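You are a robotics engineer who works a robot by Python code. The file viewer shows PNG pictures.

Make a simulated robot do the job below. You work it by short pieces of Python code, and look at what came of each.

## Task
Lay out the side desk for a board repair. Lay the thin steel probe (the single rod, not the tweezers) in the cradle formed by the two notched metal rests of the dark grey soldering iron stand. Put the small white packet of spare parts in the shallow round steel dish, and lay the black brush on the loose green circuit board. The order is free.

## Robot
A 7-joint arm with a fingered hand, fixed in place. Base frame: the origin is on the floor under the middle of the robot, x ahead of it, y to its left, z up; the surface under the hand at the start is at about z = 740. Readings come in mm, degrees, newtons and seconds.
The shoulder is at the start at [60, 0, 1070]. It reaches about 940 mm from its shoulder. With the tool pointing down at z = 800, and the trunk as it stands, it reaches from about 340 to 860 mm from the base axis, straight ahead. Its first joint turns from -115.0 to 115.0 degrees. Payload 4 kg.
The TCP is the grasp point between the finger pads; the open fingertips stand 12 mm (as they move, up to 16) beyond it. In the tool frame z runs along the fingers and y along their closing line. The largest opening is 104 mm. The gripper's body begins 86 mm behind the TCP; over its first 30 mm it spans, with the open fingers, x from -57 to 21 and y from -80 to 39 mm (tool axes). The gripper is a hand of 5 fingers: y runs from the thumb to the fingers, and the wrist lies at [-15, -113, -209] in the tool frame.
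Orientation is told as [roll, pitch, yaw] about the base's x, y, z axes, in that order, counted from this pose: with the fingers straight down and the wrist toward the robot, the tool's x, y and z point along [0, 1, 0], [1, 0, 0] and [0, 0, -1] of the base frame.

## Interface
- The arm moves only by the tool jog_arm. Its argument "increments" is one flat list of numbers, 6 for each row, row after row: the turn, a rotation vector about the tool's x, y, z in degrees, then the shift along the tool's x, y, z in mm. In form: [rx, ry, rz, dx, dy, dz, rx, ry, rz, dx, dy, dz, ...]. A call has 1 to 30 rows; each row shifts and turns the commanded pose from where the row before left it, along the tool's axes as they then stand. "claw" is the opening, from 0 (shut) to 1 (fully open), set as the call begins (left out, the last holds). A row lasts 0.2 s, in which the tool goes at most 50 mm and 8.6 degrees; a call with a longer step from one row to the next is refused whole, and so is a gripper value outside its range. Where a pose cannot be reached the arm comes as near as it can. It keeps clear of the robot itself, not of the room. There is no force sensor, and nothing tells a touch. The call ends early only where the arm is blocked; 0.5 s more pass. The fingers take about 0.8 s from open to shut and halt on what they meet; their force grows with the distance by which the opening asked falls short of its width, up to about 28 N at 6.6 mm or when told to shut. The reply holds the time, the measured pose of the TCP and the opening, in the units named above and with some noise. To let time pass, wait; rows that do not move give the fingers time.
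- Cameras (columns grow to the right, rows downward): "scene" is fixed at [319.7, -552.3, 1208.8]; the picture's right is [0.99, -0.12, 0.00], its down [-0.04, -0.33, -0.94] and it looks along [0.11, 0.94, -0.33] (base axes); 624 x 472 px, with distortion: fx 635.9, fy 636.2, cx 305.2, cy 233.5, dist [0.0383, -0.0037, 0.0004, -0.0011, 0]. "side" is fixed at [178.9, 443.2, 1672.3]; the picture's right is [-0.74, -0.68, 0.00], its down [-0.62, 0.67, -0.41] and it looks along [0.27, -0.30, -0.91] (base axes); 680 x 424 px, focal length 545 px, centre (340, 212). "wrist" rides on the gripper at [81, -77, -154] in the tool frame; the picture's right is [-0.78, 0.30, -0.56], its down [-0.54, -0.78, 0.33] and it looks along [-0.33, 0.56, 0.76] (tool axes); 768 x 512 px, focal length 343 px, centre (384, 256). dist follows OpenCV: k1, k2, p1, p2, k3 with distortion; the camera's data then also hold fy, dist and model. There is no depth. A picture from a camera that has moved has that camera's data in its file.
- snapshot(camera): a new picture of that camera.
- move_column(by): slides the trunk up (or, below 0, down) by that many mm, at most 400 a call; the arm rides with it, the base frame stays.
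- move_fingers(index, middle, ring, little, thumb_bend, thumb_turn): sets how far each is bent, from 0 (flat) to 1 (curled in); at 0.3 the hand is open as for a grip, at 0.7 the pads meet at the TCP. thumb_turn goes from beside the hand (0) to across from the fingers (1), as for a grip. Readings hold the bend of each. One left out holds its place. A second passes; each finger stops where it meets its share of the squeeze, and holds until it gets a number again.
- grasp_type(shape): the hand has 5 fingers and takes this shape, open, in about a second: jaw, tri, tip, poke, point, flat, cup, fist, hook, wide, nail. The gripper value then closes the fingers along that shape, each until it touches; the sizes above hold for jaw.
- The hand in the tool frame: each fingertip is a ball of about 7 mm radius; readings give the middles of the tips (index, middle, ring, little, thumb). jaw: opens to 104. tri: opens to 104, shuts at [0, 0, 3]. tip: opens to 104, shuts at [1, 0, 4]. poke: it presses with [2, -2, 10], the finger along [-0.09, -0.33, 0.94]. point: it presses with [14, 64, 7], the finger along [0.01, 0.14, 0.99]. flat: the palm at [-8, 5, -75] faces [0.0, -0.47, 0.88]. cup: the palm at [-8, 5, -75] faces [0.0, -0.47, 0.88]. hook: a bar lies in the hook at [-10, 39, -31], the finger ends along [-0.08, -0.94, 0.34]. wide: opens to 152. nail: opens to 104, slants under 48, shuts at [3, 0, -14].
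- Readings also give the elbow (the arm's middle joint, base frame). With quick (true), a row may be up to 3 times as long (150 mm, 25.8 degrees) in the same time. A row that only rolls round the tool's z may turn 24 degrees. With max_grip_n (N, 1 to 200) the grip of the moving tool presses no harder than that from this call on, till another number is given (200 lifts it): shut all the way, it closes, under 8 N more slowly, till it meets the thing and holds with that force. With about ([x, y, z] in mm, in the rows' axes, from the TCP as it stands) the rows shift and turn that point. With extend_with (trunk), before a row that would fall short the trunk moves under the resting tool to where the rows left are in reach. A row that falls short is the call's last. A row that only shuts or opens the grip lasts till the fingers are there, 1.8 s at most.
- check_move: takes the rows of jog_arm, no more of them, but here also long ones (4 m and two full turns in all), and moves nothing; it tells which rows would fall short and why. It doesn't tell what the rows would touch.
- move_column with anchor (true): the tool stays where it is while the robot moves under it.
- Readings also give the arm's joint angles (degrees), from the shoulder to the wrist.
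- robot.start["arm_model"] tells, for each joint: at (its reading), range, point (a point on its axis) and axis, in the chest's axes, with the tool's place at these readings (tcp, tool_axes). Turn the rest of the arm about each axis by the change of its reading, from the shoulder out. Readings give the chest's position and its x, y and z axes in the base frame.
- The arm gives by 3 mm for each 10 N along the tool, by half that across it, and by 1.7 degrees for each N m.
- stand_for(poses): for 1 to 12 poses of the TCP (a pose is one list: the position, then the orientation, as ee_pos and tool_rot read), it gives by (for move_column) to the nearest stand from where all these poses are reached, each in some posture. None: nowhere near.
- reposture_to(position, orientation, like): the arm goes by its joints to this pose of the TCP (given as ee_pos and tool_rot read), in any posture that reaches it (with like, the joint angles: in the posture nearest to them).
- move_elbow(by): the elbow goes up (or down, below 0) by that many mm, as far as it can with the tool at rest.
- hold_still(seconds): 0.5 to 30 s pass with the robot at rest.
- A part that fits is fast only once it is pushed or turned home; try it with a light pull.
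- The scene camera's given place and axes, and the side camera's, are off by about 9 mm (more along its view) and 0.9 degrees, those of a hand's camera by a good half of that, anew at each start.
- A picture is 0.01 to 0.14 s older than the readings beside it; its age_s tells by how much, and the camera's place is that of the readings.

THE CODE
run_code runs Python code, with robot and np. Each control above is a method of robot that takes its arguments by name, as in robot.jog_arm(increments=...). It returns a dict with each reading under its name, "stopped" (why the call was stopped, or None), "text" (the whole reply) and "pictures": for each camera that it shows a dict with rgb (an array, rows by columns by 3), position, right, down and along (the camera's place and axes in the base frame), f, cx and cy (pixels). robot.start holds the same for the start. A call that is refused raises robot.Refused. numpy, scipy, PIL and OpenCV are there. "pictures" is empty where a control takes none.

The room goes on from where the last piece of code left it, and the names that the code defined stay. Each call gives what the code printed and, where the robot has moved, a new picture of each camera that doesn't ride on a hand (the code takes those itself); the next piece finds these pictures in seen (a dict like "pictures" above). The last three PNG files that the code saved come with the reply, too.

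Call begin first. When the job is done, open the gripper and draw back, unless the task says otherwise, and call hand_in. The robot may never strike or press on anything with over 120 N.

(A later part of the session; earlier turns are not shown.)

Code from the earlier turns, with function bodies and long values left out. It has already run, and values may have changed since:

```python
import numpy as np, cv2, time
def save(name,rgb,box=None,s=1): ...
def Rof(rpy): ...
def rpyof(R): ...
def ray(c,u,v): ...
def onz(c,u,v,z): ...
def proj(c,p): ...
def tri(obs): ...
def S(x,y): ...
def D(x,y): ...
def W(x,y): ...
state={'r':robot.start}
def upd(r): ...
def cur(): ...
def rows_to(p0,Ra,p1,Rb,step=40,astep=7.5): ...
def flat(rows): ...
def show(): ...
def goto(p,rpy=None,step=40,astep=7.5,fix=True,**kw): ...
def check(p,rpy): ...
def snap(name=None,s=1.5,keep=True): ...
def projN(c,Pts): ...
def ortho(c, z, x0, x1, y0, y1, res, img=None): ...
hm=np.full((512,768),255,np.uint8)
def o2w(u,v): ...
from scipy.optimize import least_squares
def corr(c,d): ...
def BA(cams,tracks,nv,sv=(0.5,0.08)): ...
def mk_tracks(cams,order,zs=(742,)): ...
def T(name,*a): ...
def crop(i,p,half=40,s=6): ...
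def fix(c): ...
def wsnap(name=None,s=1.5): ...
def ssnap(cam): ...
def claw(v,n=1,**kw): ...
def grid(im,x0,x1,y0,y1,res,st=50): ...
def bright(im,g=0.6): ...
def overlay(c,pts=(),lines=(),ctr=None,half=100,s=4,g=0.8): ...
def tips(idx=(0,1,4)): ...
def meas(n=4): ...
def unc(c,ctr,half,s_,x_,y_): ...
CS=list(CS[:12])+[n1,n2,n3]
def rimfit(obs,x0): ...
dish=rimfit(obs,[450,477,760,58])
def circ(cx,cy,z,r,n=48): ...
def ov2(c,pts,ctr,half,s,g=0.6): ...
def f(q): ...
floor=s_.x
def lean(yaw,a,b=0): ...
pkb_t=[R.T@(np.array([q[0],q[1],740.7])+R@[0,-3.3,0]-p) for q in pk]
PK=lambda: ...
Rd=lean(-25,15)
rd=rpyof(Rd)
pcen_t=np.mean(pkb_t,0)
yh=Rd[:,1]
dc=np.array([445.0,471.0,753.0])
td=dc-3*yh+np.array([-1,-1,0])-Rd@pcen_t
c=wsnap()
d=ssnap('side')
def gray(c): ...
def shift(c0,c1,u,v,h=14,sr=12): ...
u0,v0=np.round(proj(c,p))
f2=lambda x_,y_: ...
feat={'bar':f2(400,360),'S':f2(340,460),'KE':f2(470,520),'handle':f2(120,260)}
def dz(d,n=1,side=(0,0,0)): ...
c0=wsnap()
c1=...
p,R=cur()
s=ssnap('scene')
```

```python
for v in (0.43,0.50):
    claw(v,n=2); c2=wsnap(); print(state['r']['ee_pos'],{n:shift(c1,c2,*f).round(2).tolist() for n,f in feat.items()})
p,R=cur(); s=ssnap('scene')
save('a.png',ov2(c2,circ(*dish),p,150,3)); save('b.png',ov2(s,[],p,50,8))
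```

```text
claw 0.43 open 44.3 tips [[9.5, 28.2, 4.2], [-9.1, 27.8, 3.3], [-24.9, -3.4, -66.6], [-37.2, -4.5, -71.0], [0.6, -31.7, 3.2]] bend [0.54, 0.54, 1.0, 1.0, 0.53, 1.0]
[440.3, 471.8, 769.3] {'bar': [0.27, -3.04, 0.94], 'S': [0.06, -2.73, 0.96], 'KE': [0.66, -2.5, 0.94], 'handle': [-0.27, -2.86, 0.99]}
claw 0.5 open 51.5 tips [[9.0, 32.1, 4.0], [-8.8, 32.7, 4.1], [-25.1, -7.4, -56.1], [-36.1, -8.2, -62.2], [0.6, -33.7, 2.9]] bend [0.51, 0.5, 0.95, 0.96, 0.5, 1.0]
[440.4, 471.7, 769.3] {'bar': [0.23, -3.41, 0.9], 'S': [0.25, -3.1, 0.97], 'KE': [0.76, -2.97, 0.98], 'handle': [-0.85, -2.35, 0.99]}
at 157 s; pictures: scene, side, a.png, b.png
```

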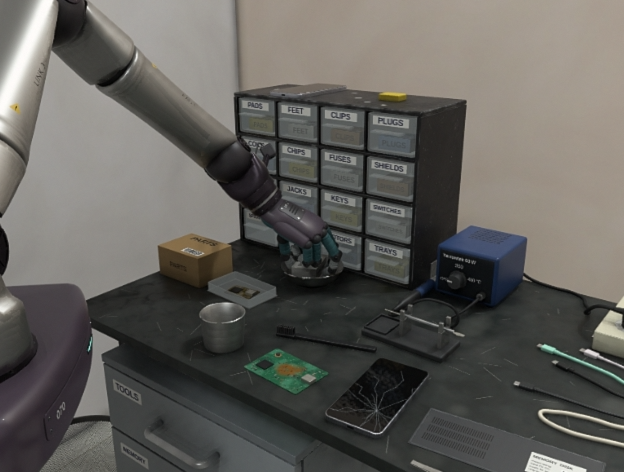

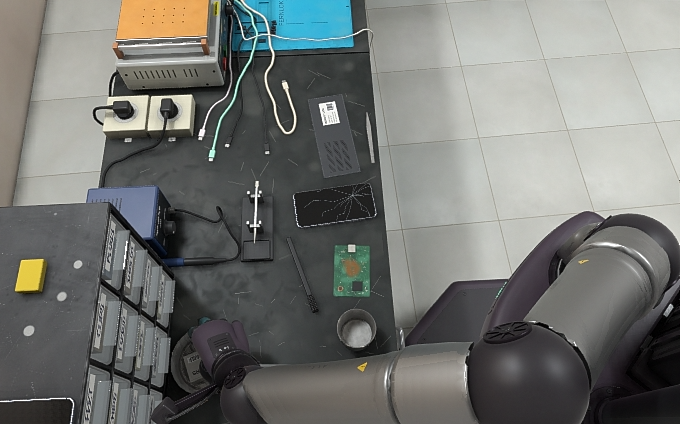

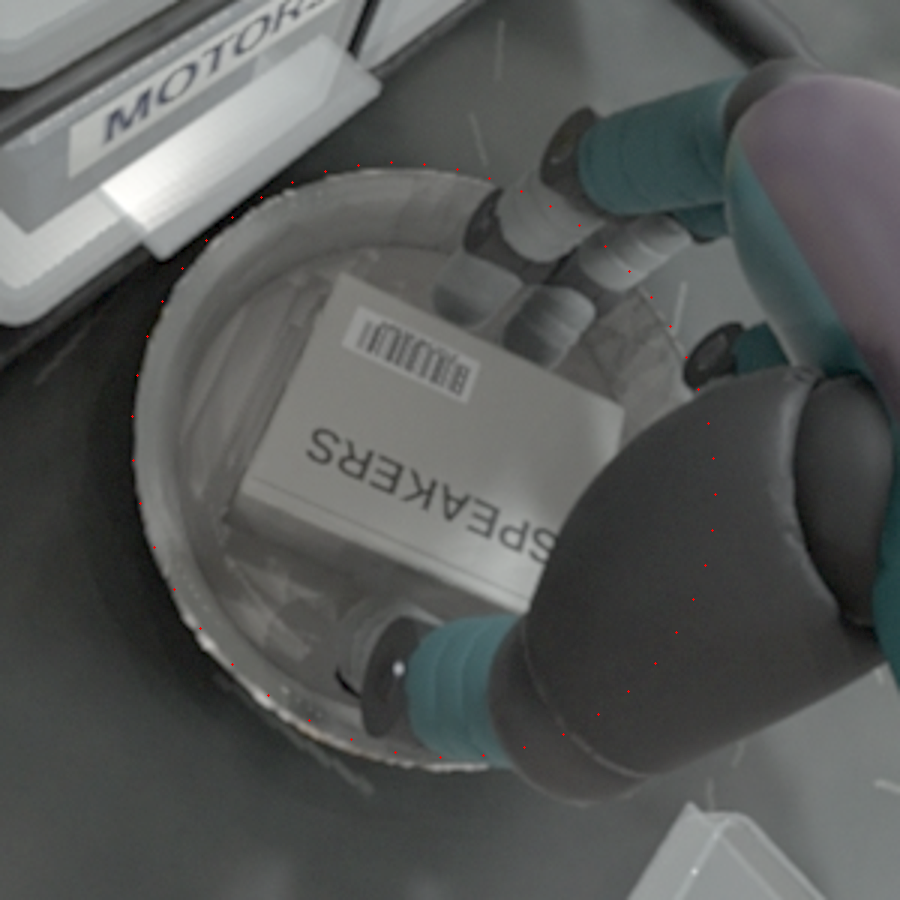

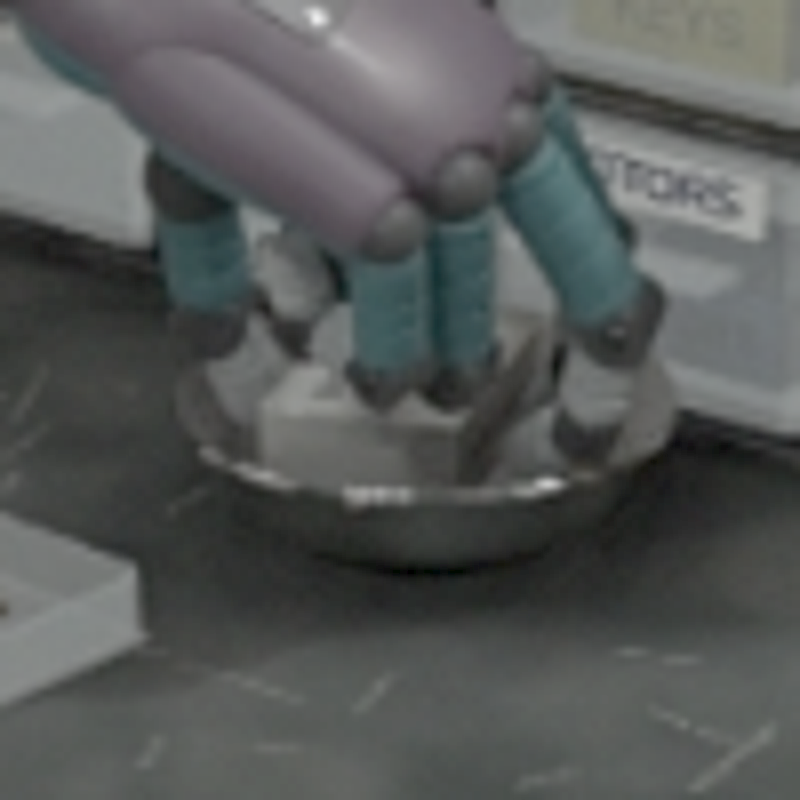

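```python
dz(30,5); p,R=cur(); goto(p+[-40,-40,50],None,step=15); upd(robot.hold_still(seconds=0.5))
c=wsnap(); save('a.png',ov2(c,circ(*dish),np.array([445,471,760.]),120,3))
goto([420,260,880],[0,0,30],step=30,astep=5)
upd(robot.grasp_type(shape='nail')); claw(0.22)
goto([440,230,830],[0,0,63],step=30,astep=5); upd(robot.hold_still(seconds=0.5))
b1=wsnap('b.png')
```

```text
pos [399.4, 431.4, 848.3] rot [15.0, 0.0, -24.7] open 51.5 q [-88.9, 40.9, -35.0, 96.6, -25.5, 35.7, 113.1] elbow [65.1, 225.5, 1263.1] chest 999.9
pos [419.4, 261.2, 881.6] rot [-0.1, 0.2, 29.7] open 51.6 q [-31.6, 13.6, 4.3, 121.6, -29.5, 9.2, 33.5] elbow [129.5, 43.4, 1339.3] chest 999.6
claw 0.22 open 24.0 tips [[2.6, 18.8, -13.8], [-9.7, -3.8, -48.0], [-24.6, -6.9, -55.8], [-37.6, -7.2, -61.5], [2.2, -20.1, -15.2]] bend [0.72, 0.93, 0.95, 0.96, 0.5, 1.0]
pos [440.9, 230.3, 830.8] rot [-0.1, 0.4, 62.9] open 23.9 q [26.9, 39.7, 57.8, 117.2, -31.2, 12.8, -18.4] elbow [258.4, -104.4, 1272.1] chest 998.8
at 169 s; pictures: scene, side, a.png, b.png
```

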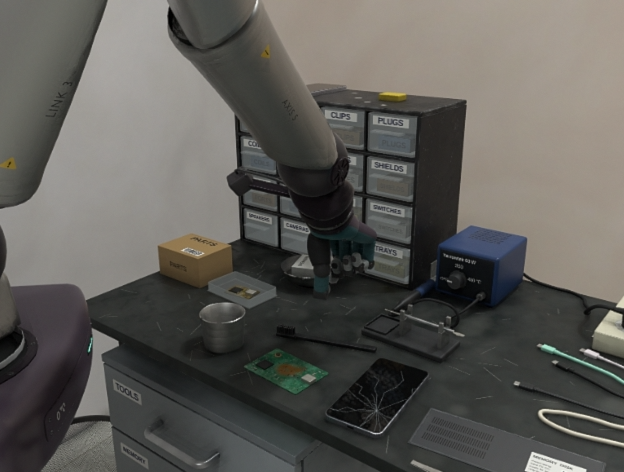

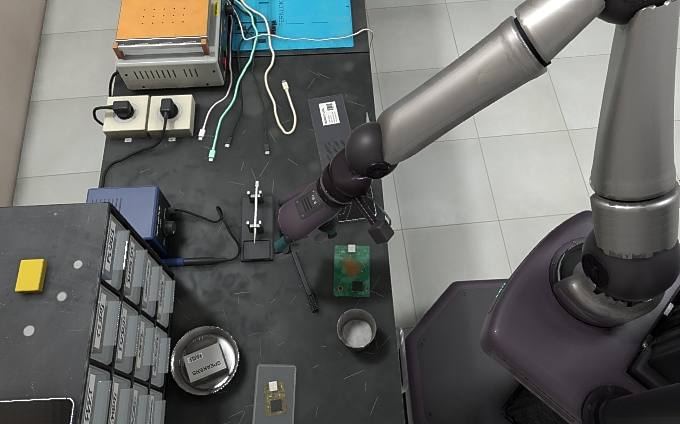

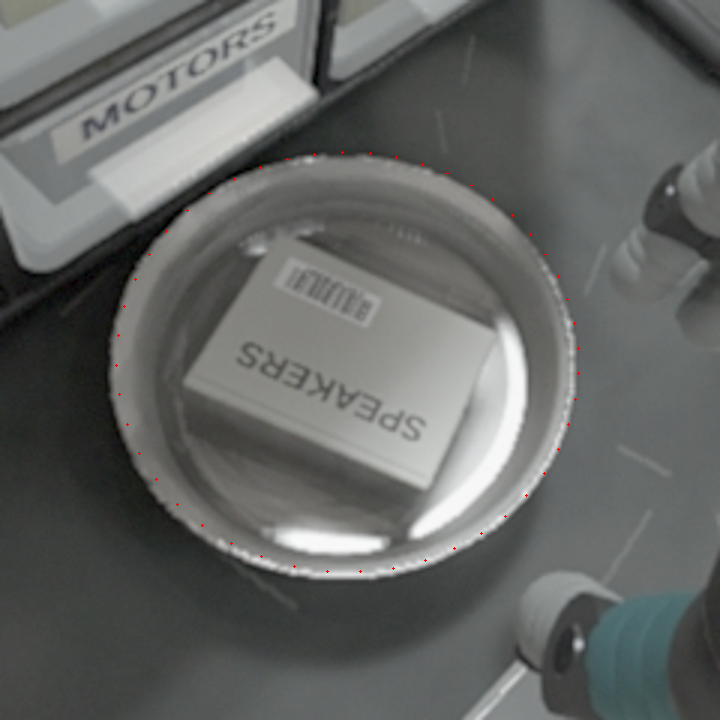

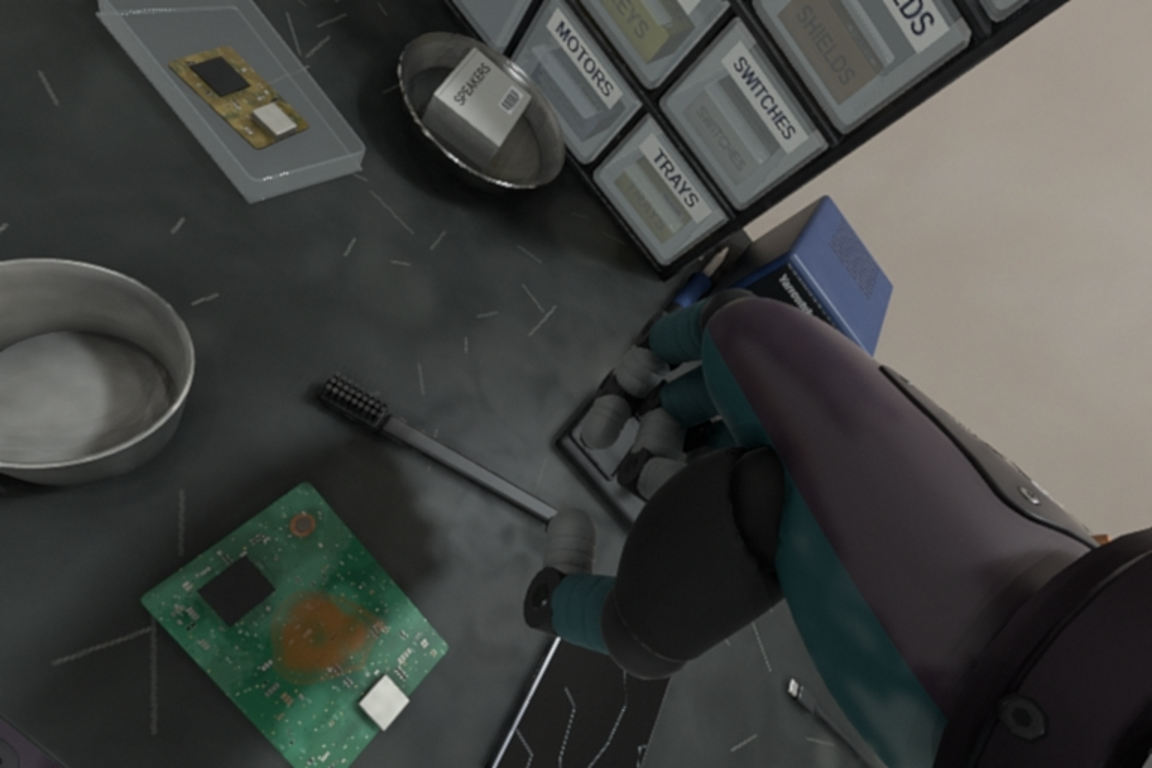

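```python
goto([460,205,810],[0,0,63],step=20); upd(robot.hold_still(seconds=0.5)); b2=wsnap()
goto([440,170,810],[0,0,10],step=20,astep=6); upd(robot.hold_still(seconds=0.5)); b3=wsnap('c.png')
bx=(300,530,100,320)
save('a.png',np.hstack([grid(bright(ortho(c_,743,*bx,0.3)),*bx,0.3,20) for c_ in (b1,b3)]))
s=ssnap('scene')
save('b.png',np.vstack([np.hstack([bright(crop(c_,[385,282,748],45,5)) for c_ in (b1,b2,b3)]),np.hstack([bright(crop(c_,[495,226,744],45,5)) for c_ in (CS[1],CS[9],b3)])]))
```

```text
pos [458.7, 204.0, 809.2] rot [0.3, -0.1, 63.0] open 23.9 q [30.7, 45.2, 57.2, 115.7, -33.4, 13.0, -23.1] elbow [272.6, -128.2, 1244.7] chest 998.8
pos [440.5, 171.0, 809.9] rot [-0.1, -0.4, 9.8] open 23.9 q [-48.3, 23.8, -23.9, 128.9, 19.0, -7.0, -0.2] elbow [151.7, 105.5, 1319.3] chest 999.7
at 174 s; pictures: scene, side, c.png, a.png, b.png
```

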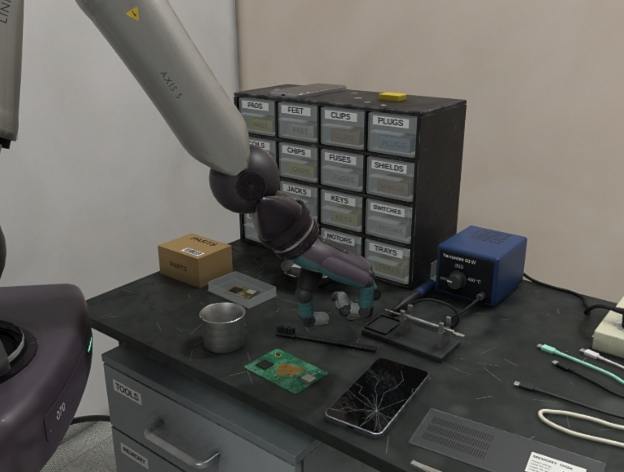

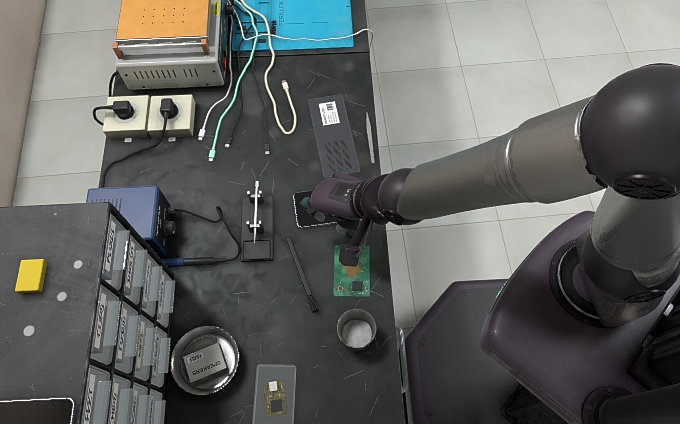

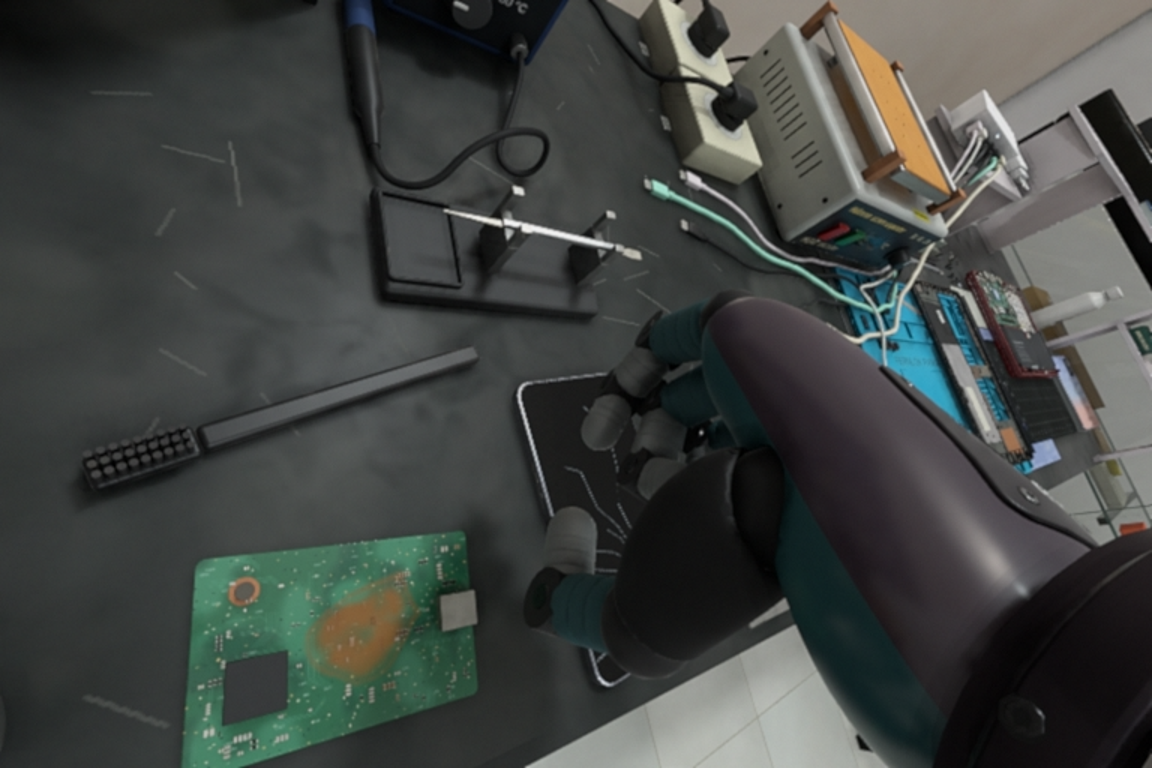

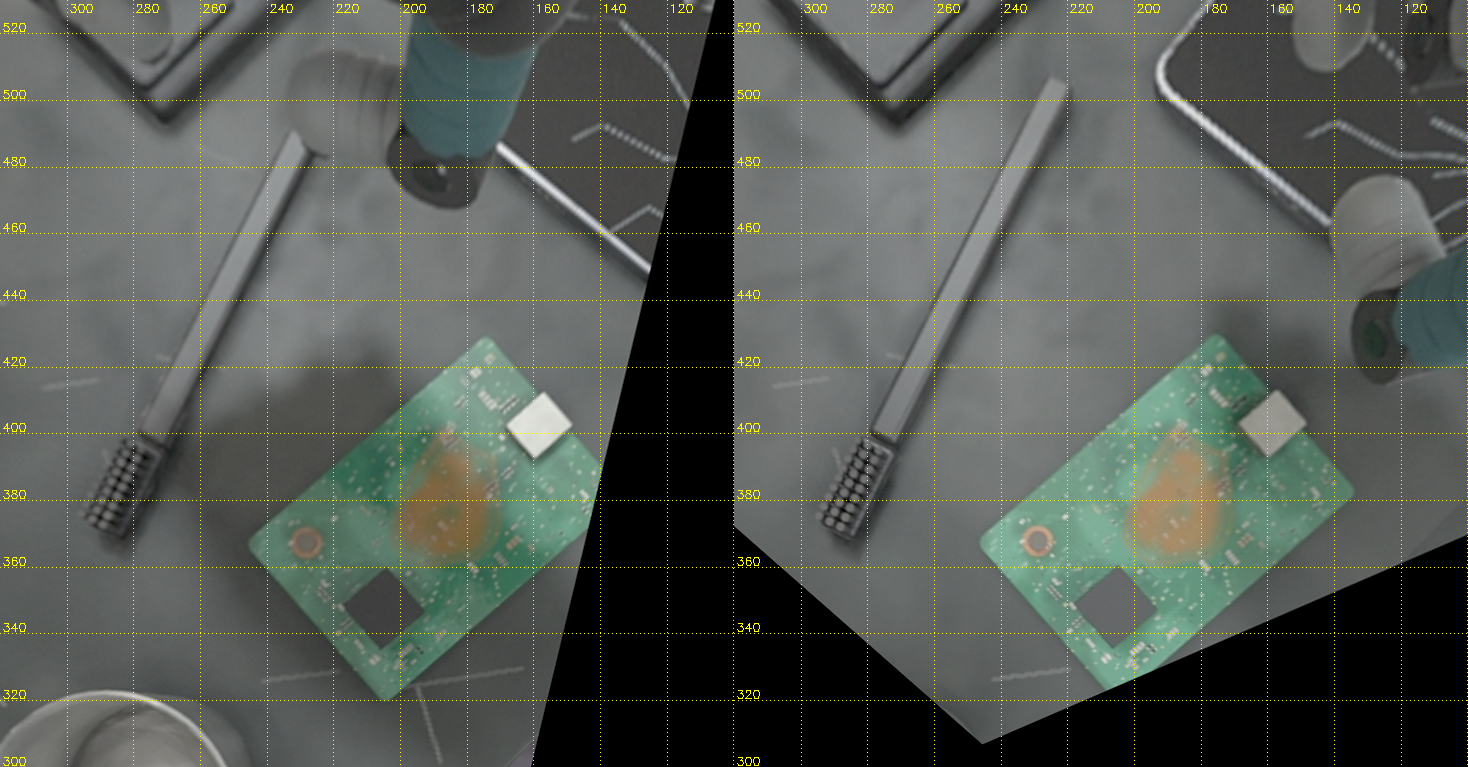

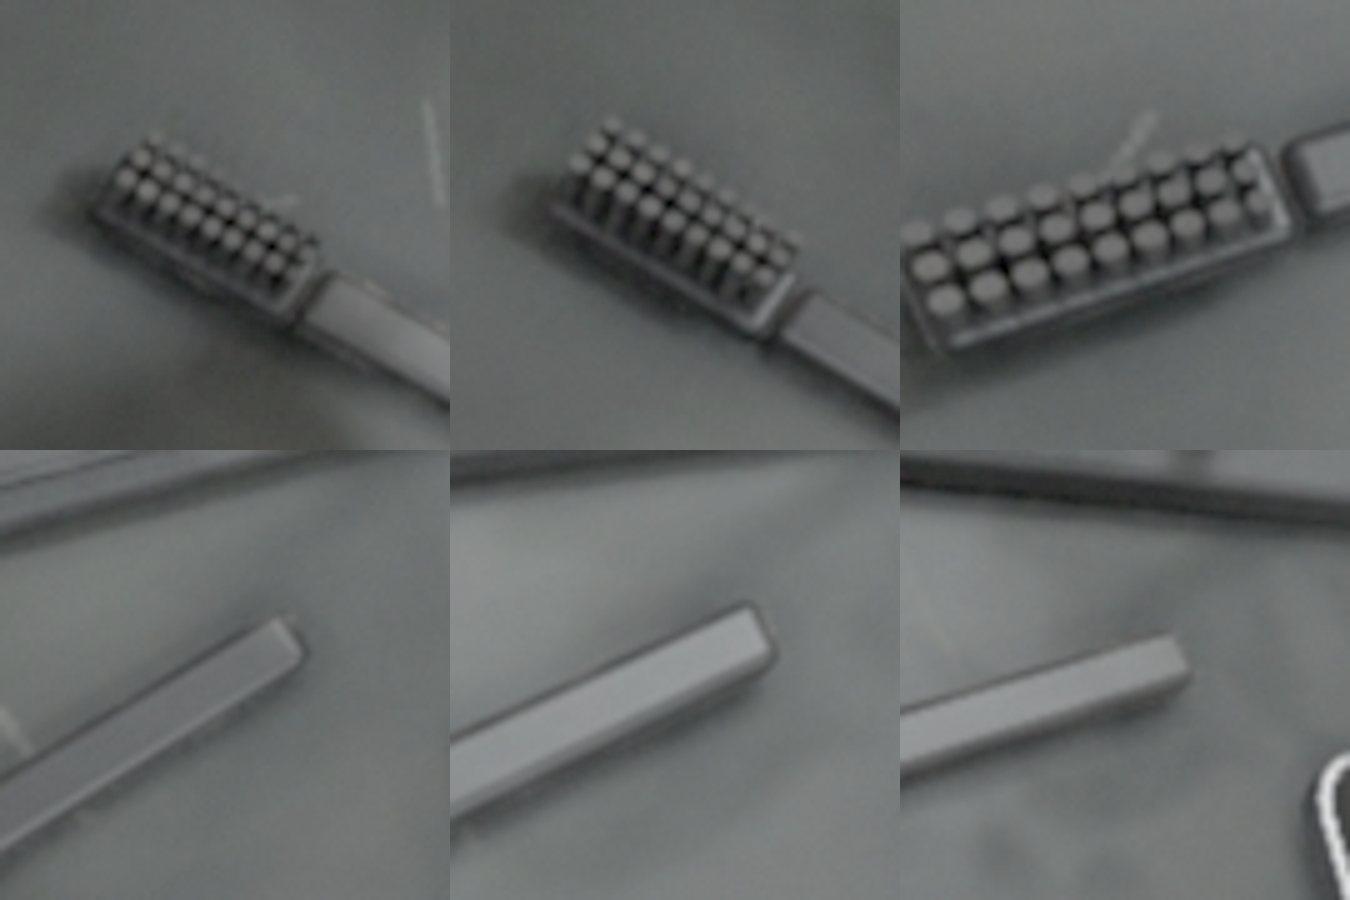

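```python
upd(robot.move_column(by=100,anchor=True)); show()
bb=np.array([503.4,222.1,743.5]); bn=np.array([398.5,274.0,743.5]); ub=(bn-bb)/np.linalg.norm(bn-bb); yb=np.degrees(np.arctan2(ub[1],ub[0]))-90; print(yb)
gb=bb+80*ub; Rb=Rof([0,0,yb]); claw(0.19)
tb=gb-Rb@[2.4,-0.5,0]; print(gb,tb)
goto([tb[0],tb[1],800],[0,0,yb],step=20,astep=5)
goto([tb[0],tb[1],752],[0,0,yb],step=10); upd(robot.hold_still(seconds=0.5))
c=wsnap(); s=ssnap('scene'); d=ssnap('side'); p,R=cur(); print(state['r']['fingertips'])
save('a.png',overlay(c,tips((0,4))+[bb,bn,gb],[],gb,140,3,0.6)); save('b.png',np.hstack([overlay(s,tips((0,4))+[bb,bn,gb],[],gb,60,6,0.6),overlay(d,tips((0,4))+[bb,bn,gb],[],gb,60,6,0.6)]))
```

```text
pos [441.8, 172.3, 809.3] rot [-0.2, -0.4, 9.9] open 23.9 q [-37.1, 41.7, -11.1, 127.2, 13.4, -24.2, 7.1] elbow [245.5, 138.5, 1356.7] chest 1098.0
63.675777964301744
claw 0.19 open 19.0 tips [[3.0, 16.3, -14.4], [-9.7, -3.8, -48.0], [-24.6, -6.9, -55.8], [-35.5, -7.9, -61.2], [3.4, -17.1, -14.6]] bend [0.72, 0.93, 0.95, 0.96, 0.5, 1.0]
[431.7  257.58 743.5 ] [434.07 256.96 743.5 ]
pos [432.7, 257.6, 800.8] rot [0.1, 0.3, 63.6] open 18.5 q [-4.7, 49.1, 22.4, 114.7, -52.4, -12.2, 6.3] elbow [320.8, 23.1, 1329.5] chest 1100.2
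pos [435.3, 257.7, 749.8] rot [0.0, -0.3, 64.1] open 18.5 q [-9.6, 56.7, 15.5, 111.5, -48.1, -19.3, 1.0] elbow [348.5, 50.2, 1291.9] chest 1100.2
[[3.4, 16.9, -12.9], [-9.7, -3.8, -48.0], [-24.6, -6.9, -55.8], [-35.5, -7.9, -61.2], [3.4, -17.1, -14.6]]
at 182 s; pictures: scene, side, a.png, b.png
```

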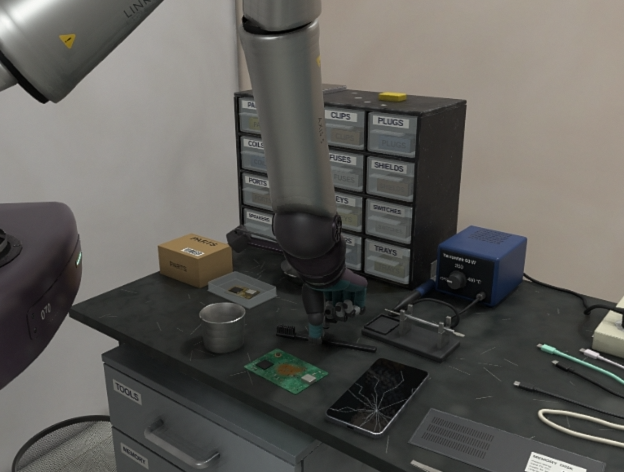

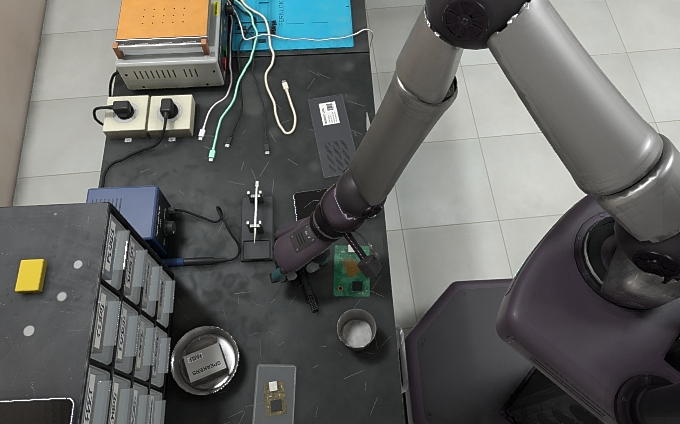

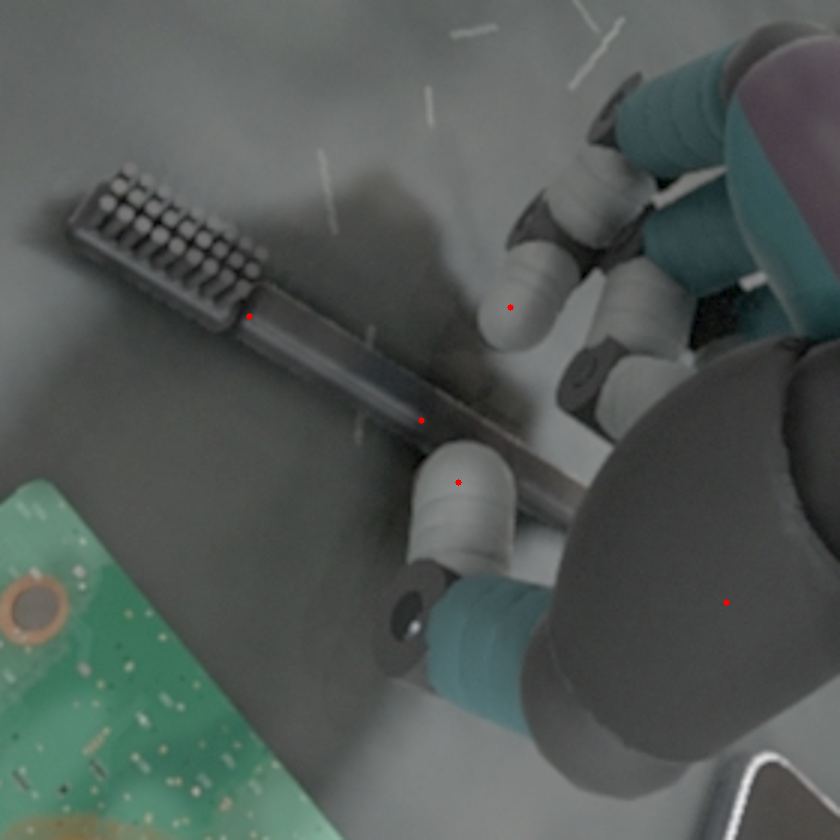

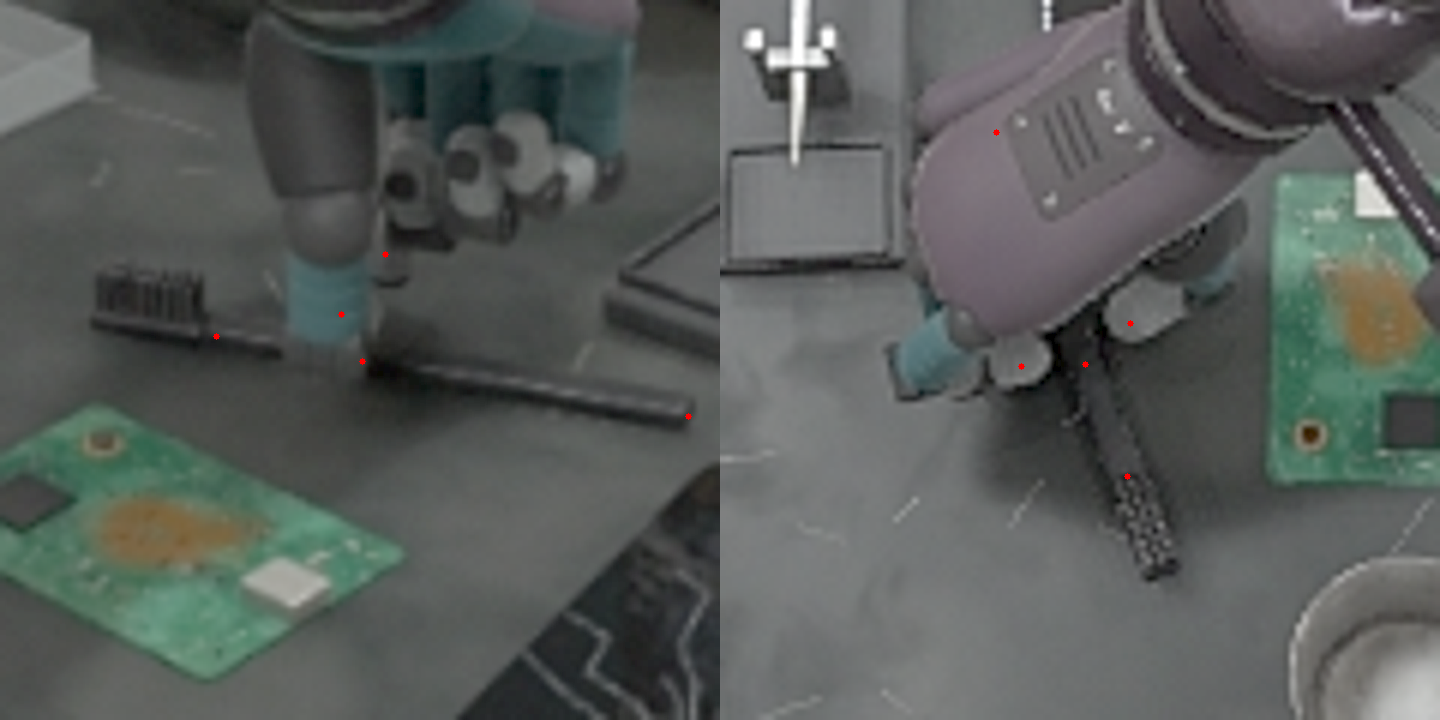

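```python
goto([tb[0],tb[1],738],[0,0,yb],step=4); upd(robot.hold_still(seconds=0.5))
c0=wsnap(); fh=proj(c0,[367.6,228.7,742.5]); fhd=proj(c0,[385,281,752]); ft=[proj(c0,t) for t in tips((0,4))]
for k in range(4):
    dz(-1.5); c1=wsnap(); r=state['r']
    print(r['ee_pos'],r['tool_rot'],r['fingertips'][0],r['fingertips'][4],'hole',shift(c0,c1,*fh).round(2),'head',shift(c0,c1,*fhd).round(2),'idx',shift(c0,c1,*ft[0]).round(2),'th',shift(c0,c1,*ft[1]).round(2))
s=ssnap('scene')
save('a.png',overlay(c1,tips((0,4))+[bb,bn,gb],[],gb,100,4,0.6)); save('b.png',overlay(s,tips((0,4)),[],gb,50,8,0.6))
```

```text
pos [432.8, 257.0, 738.1] rot [0.1, -0.3, 63.6] open 18.5 q [-11.4, 58.3, 13.8, 111.1, -45.7, -21.1, -0.3] elbow [352.7, 57.8, 1284.6] chest 1100.2
[433.7, 257.0, 737.0] [0.0, -0.3, 63.6] [3.4, 16.9, -12.9] [3.4, -17.1, -14.6] hole [ 0.34 -0.11  0.97] head [ 0.39 -0.24  0.95] idx [-0.01 -0.07  1.  ] th [ 0.01 -0.    1.  ]
[434.7, 256.5, 736.5] [0.0, -0.3, 63.6] [3.4, 16.9, -12.9] [3.4, -17.1, -14.6] hole [ 0.59 -1.25  0.95] head [7.12 0.79 0.97] idx [ 0.12 -0.13  1.  ] th [0.2  0.15 1.  ]
[433.7, 256.4, 735.0] [0.1, -0.3, 63.6] [3.4, 16.9, -12.9] [3.4, -17.1, -14.6] hole [ 1.71 -1.89  0.97] head [ 2.15 -3.21  0.97] idx [ 0.13 -0.14  1.  ] th [0.2  0.16 1.  ]
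[435.4, 256.7, 733.2] [0.1, -0.3, 63.6] [2.7, 16.7, -14.0] [3.4, -17.1, -14.6] hole [ 1.65 -2.07  0.95] head [ 2.74 -4.92  0.95] idx [ 0.31 -0.06  0.99] th [0.42 0.29 0.99]
at 186 s; pictures: scene, side, a.png, b.png
```

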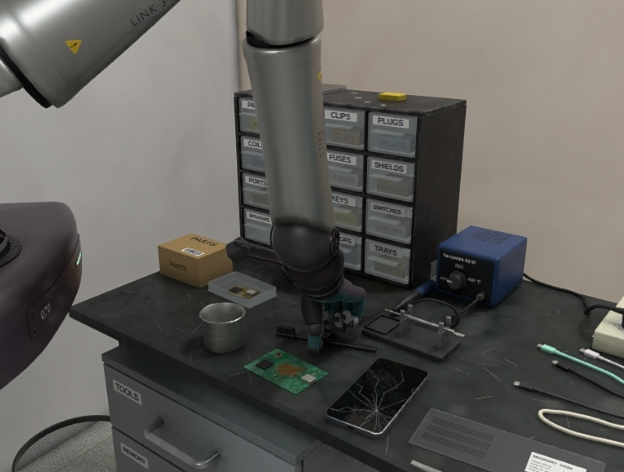

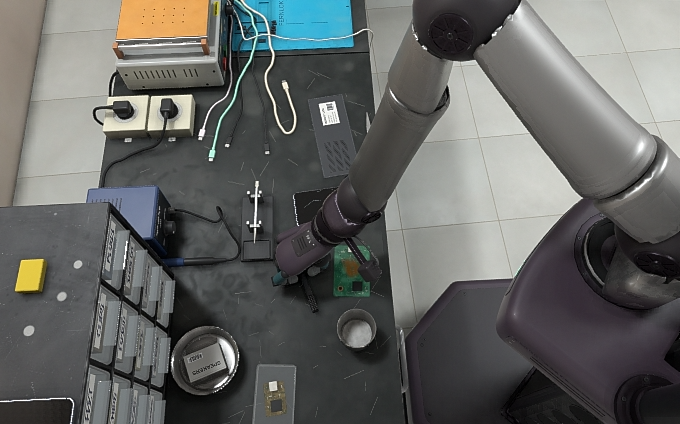

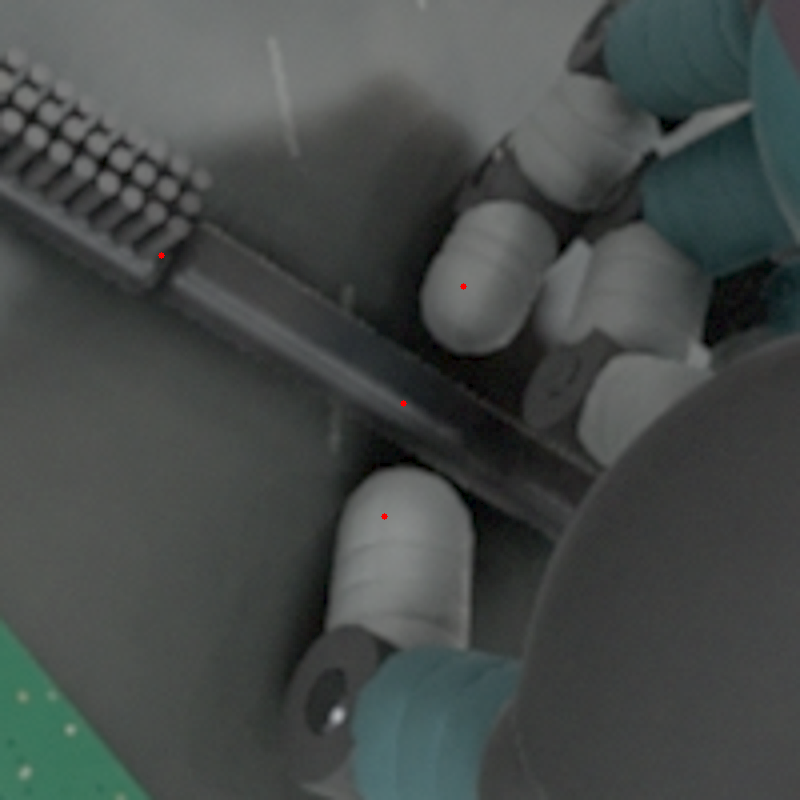

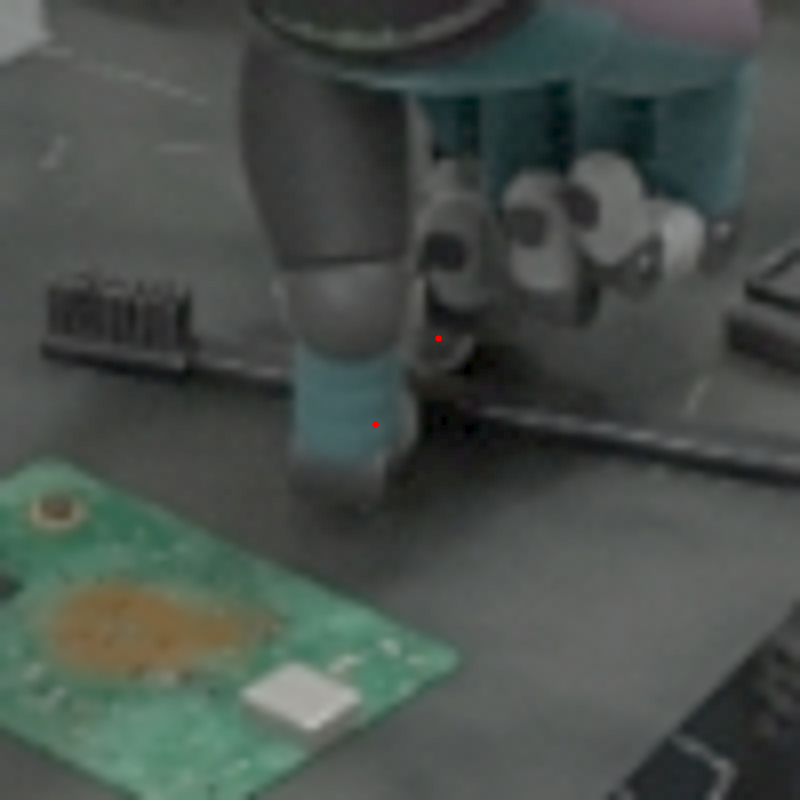

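```python
def motion(ca,cb,z=741.5,mask=None,n=60):
    ga=gray(ca); m=hm.copy() if mask is None else mask
    Pw=None
    pts=cv2.goodFeaturesToTrack(cv2.GaussianBlur(ga,(0,0),1),n,0.01,15,mask=m,blockSize=5)[:,0]
    O=[];
    for u,v in pts:
        if min(u,v)<28 or u>768-29 or v>512-29: continue
        sft=shift(ca,cb,u,v,h=10,sr=14)
        if sft[2]>0.85 and not np.isnan(sft[0]): O.append((*onz(ca,int(u),int(v),z),int(u)+sft[0],int(v)+sft[1]))
    O=np.array(O)
    def f(q):
        e=corr(ca,np.r_[0,0,0,q[3:]]); e['position']=ca['position']+q[:3]
        return np.r_[(projN(e,O[:,:3])-O[:,3:]).ravel(),q[3:]*0.5]
    s_=least_squares(f,np.zeros(6),loss='soft_l1',f_scale=0.2)
    e=corr(ca,np.r_[0,0,0,s_.x[3:]]); e['position']=ca['position']+s_.x[:3]
    # motion of the TCP
    A0=np.stack([ca['right'],ca['down'],ca['along']],1);A1=np.stack([e['right'],e['down'],e['along']],1); t=A0.T@(ca['ee'][0]-ca['position'])
    return (e['position']+A1@t-ca['ee'][0]).round(2),s_.x[3:].round(2),len(O)
def deskmask(c,excl):
    U,V=np.meshgrid(np.arange(768),np.arange(512)); dd=((U-c['cx'])/c['f'])[...,None]*c['right']+((V-c['cy'])/c['f'])[...,None]*c['down']+c['along']
    t=(741-c['position'][2])/np.minimum(dd[...,2],-1e-3); W_=c['position']+dd*t[...,None]
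    m=(W_[...,0]>300)&(W_[...,0]<490)&(W_[...,1]>130)&(W_[...,1]<400)&(W_[...,0]+W_[...,1]>505)&(np.hypot(W_[...,0]-275,W_[...,1]-280)>75)
    mm=(m*255).astype(np.uint8)&hm
    cv2.circle(mm,(385,320),75,0,-1)
    for a,b in excl: cv2.line(mm,tuple(int(q) for q in proj(c,a)),tuple(int(q) for q in proj(c,b)),0,75)
    return mm
mk=deskmask(c0,[(bb,bb+ub*155)])
print(motion(c0,c1,mask=mk))
for k in range(1):
    dz(-1.2); c2=wsnap(); r=state['r']
    print(r['ee_pos'],r['tool_rot'],r['fingertips'][0],r['fingertips'][4],motion(c0,c2,mask=mk),'idx',shift(c0,c2,*ft[0]).round(2),'th',shift(c0,c2,*ft[1]).round(2))
```

```text
(array([ 0.51, -0.59, -4.58]), array([-0.03, -0.06, -0.01]), 46)
[434.5, 256.7, 732.6] [0.1, -0.3, 63.6] [2.7, 16.7, -14.0] [3.4, -17.1, -14.6] (array([ 0.1 , -0.84, -5.06]), array([-0.  , -0.04,  0.03]), 45) idx [ 1.58 -1.45  0.99] th [ 0.79 -0.07  0.99]
at 187 s; pictures: scene, side
```

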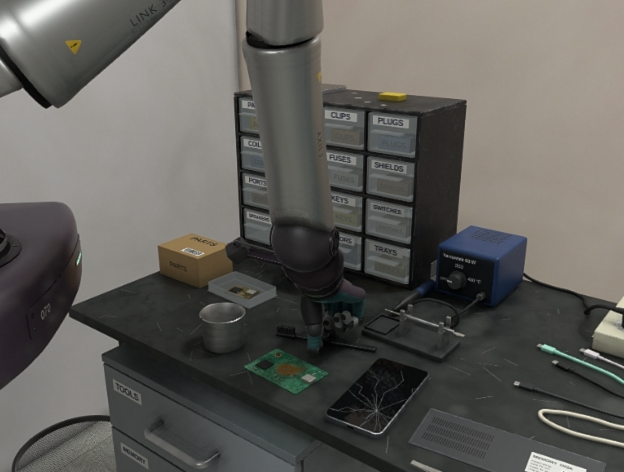

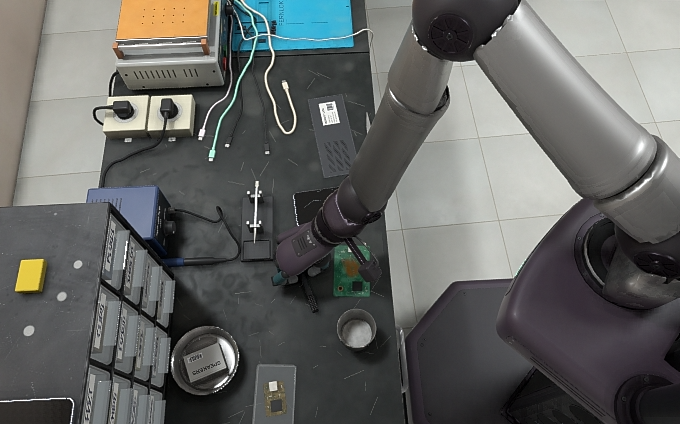

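```python
dz(0.5); claw(0.0,n=3,max_grip_n=5); show()
c3=wsnap(); s=ssnap('scene')
save('a.png',overlay(c3,tips((0,4))+[bb,bn,gb],[],gb,130,3,0.6)); save('b.png',overlay(s,tips((0,4)),[],gb,60,8,0.6))
```

```text
claw 0.0 open 7.5 tips [[3.6, 9.0, -14.1], [-8.8, -3.4, -49.7], [-24.6, -6.6, -58.7], [-36.6, -7.8, -64.9], [1.1, -12.3, -14.7]] bend [0.75, 0.95, 0.97, 0.98, 0.5, 1.0]
pos [434.3, 257.2, 732.6] rot [0.1, -0.3, 63.6] open 7.5 q [-11.7, 59.1, 13.4, 110.7, -45.4, -21.7, -0.7] elbow [352.8, 65.4, 1276.5] chest 1100.2
at 189 s; pictures: scene, side, a.png, b.png
```

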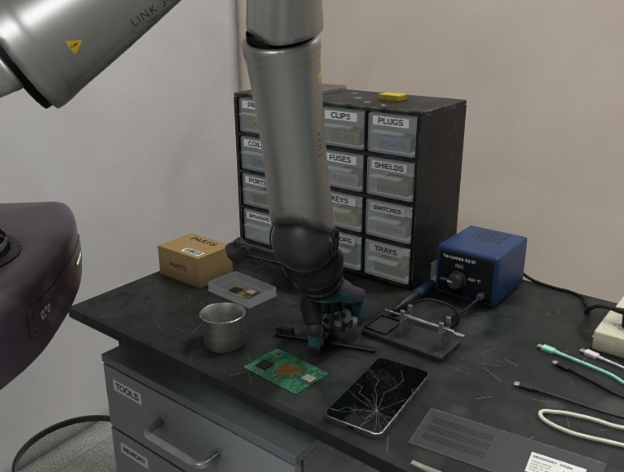

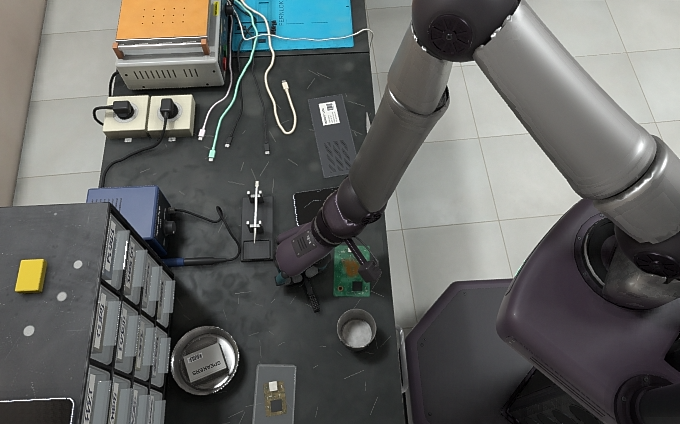

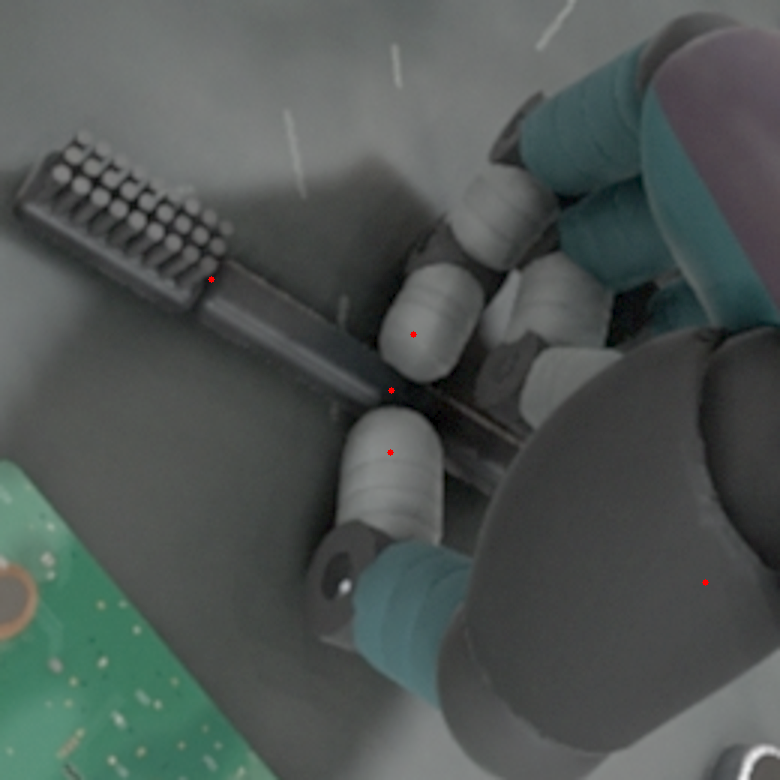

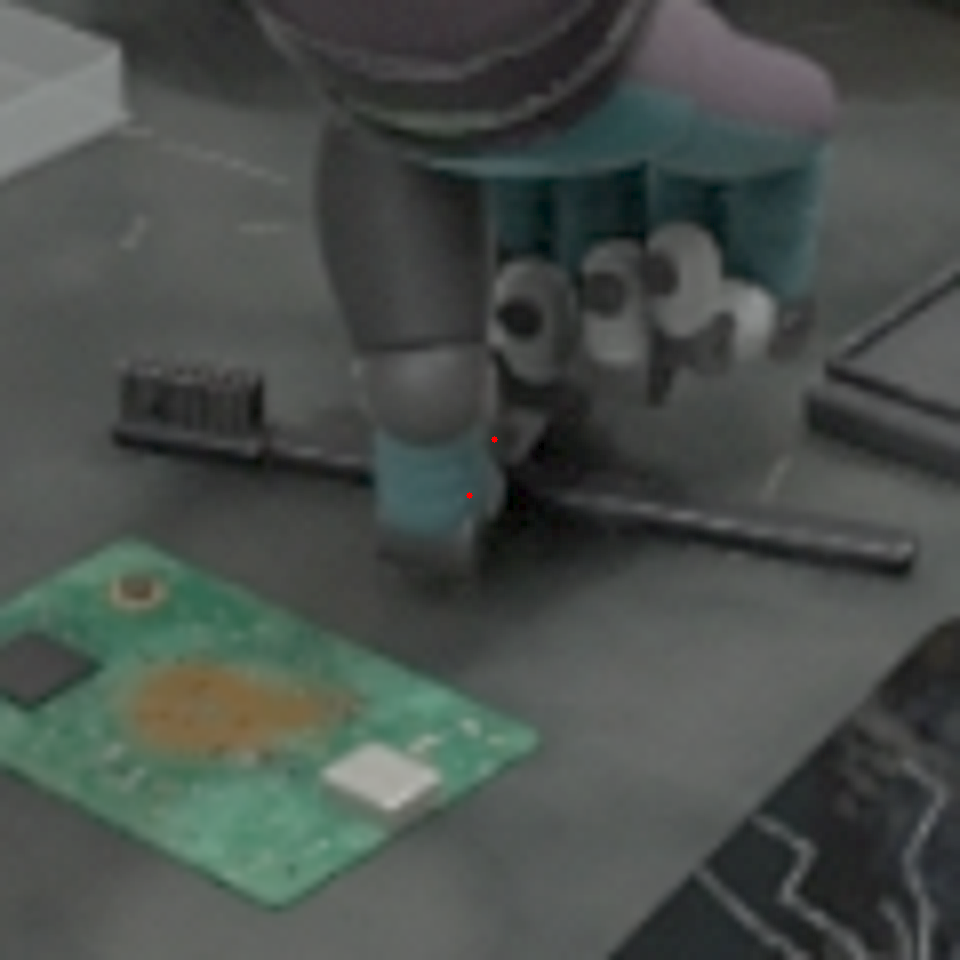

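```python
dz(9,2); upd(robot.hold_still(seconds=0.5)); show(); print(state['r']['fingertips'])
c4=wsnap(); s=ssnap('scene'); p,R=cur()
save('a.png',overlay(c4,tips((0,4)),[],p+[0,0,10],130,3,0.6)); save('b.png',overlay(s,tips((0,4)),[],gb,60,8,0.6))
```

```text
pos [434.7, 257.2, 741.9] rot [0.1, -0.3, 63.6] open 5.0 q [-10.9, 57.7, 14.2, 111.4, -46.1, -20.7, -0.1] elbow [353.5, 55.1, 1285.0] chest 1100.2
[[3.8, 8.9, -13.3], [-7.7, -2.3, -56.8], [-24.9, -5.3, -64.8], [-35.6, -6.1, -68.3], [2.9, -12.6, -14.9]]
at 190 s; pictures: scene, side, a.png, b.png
```

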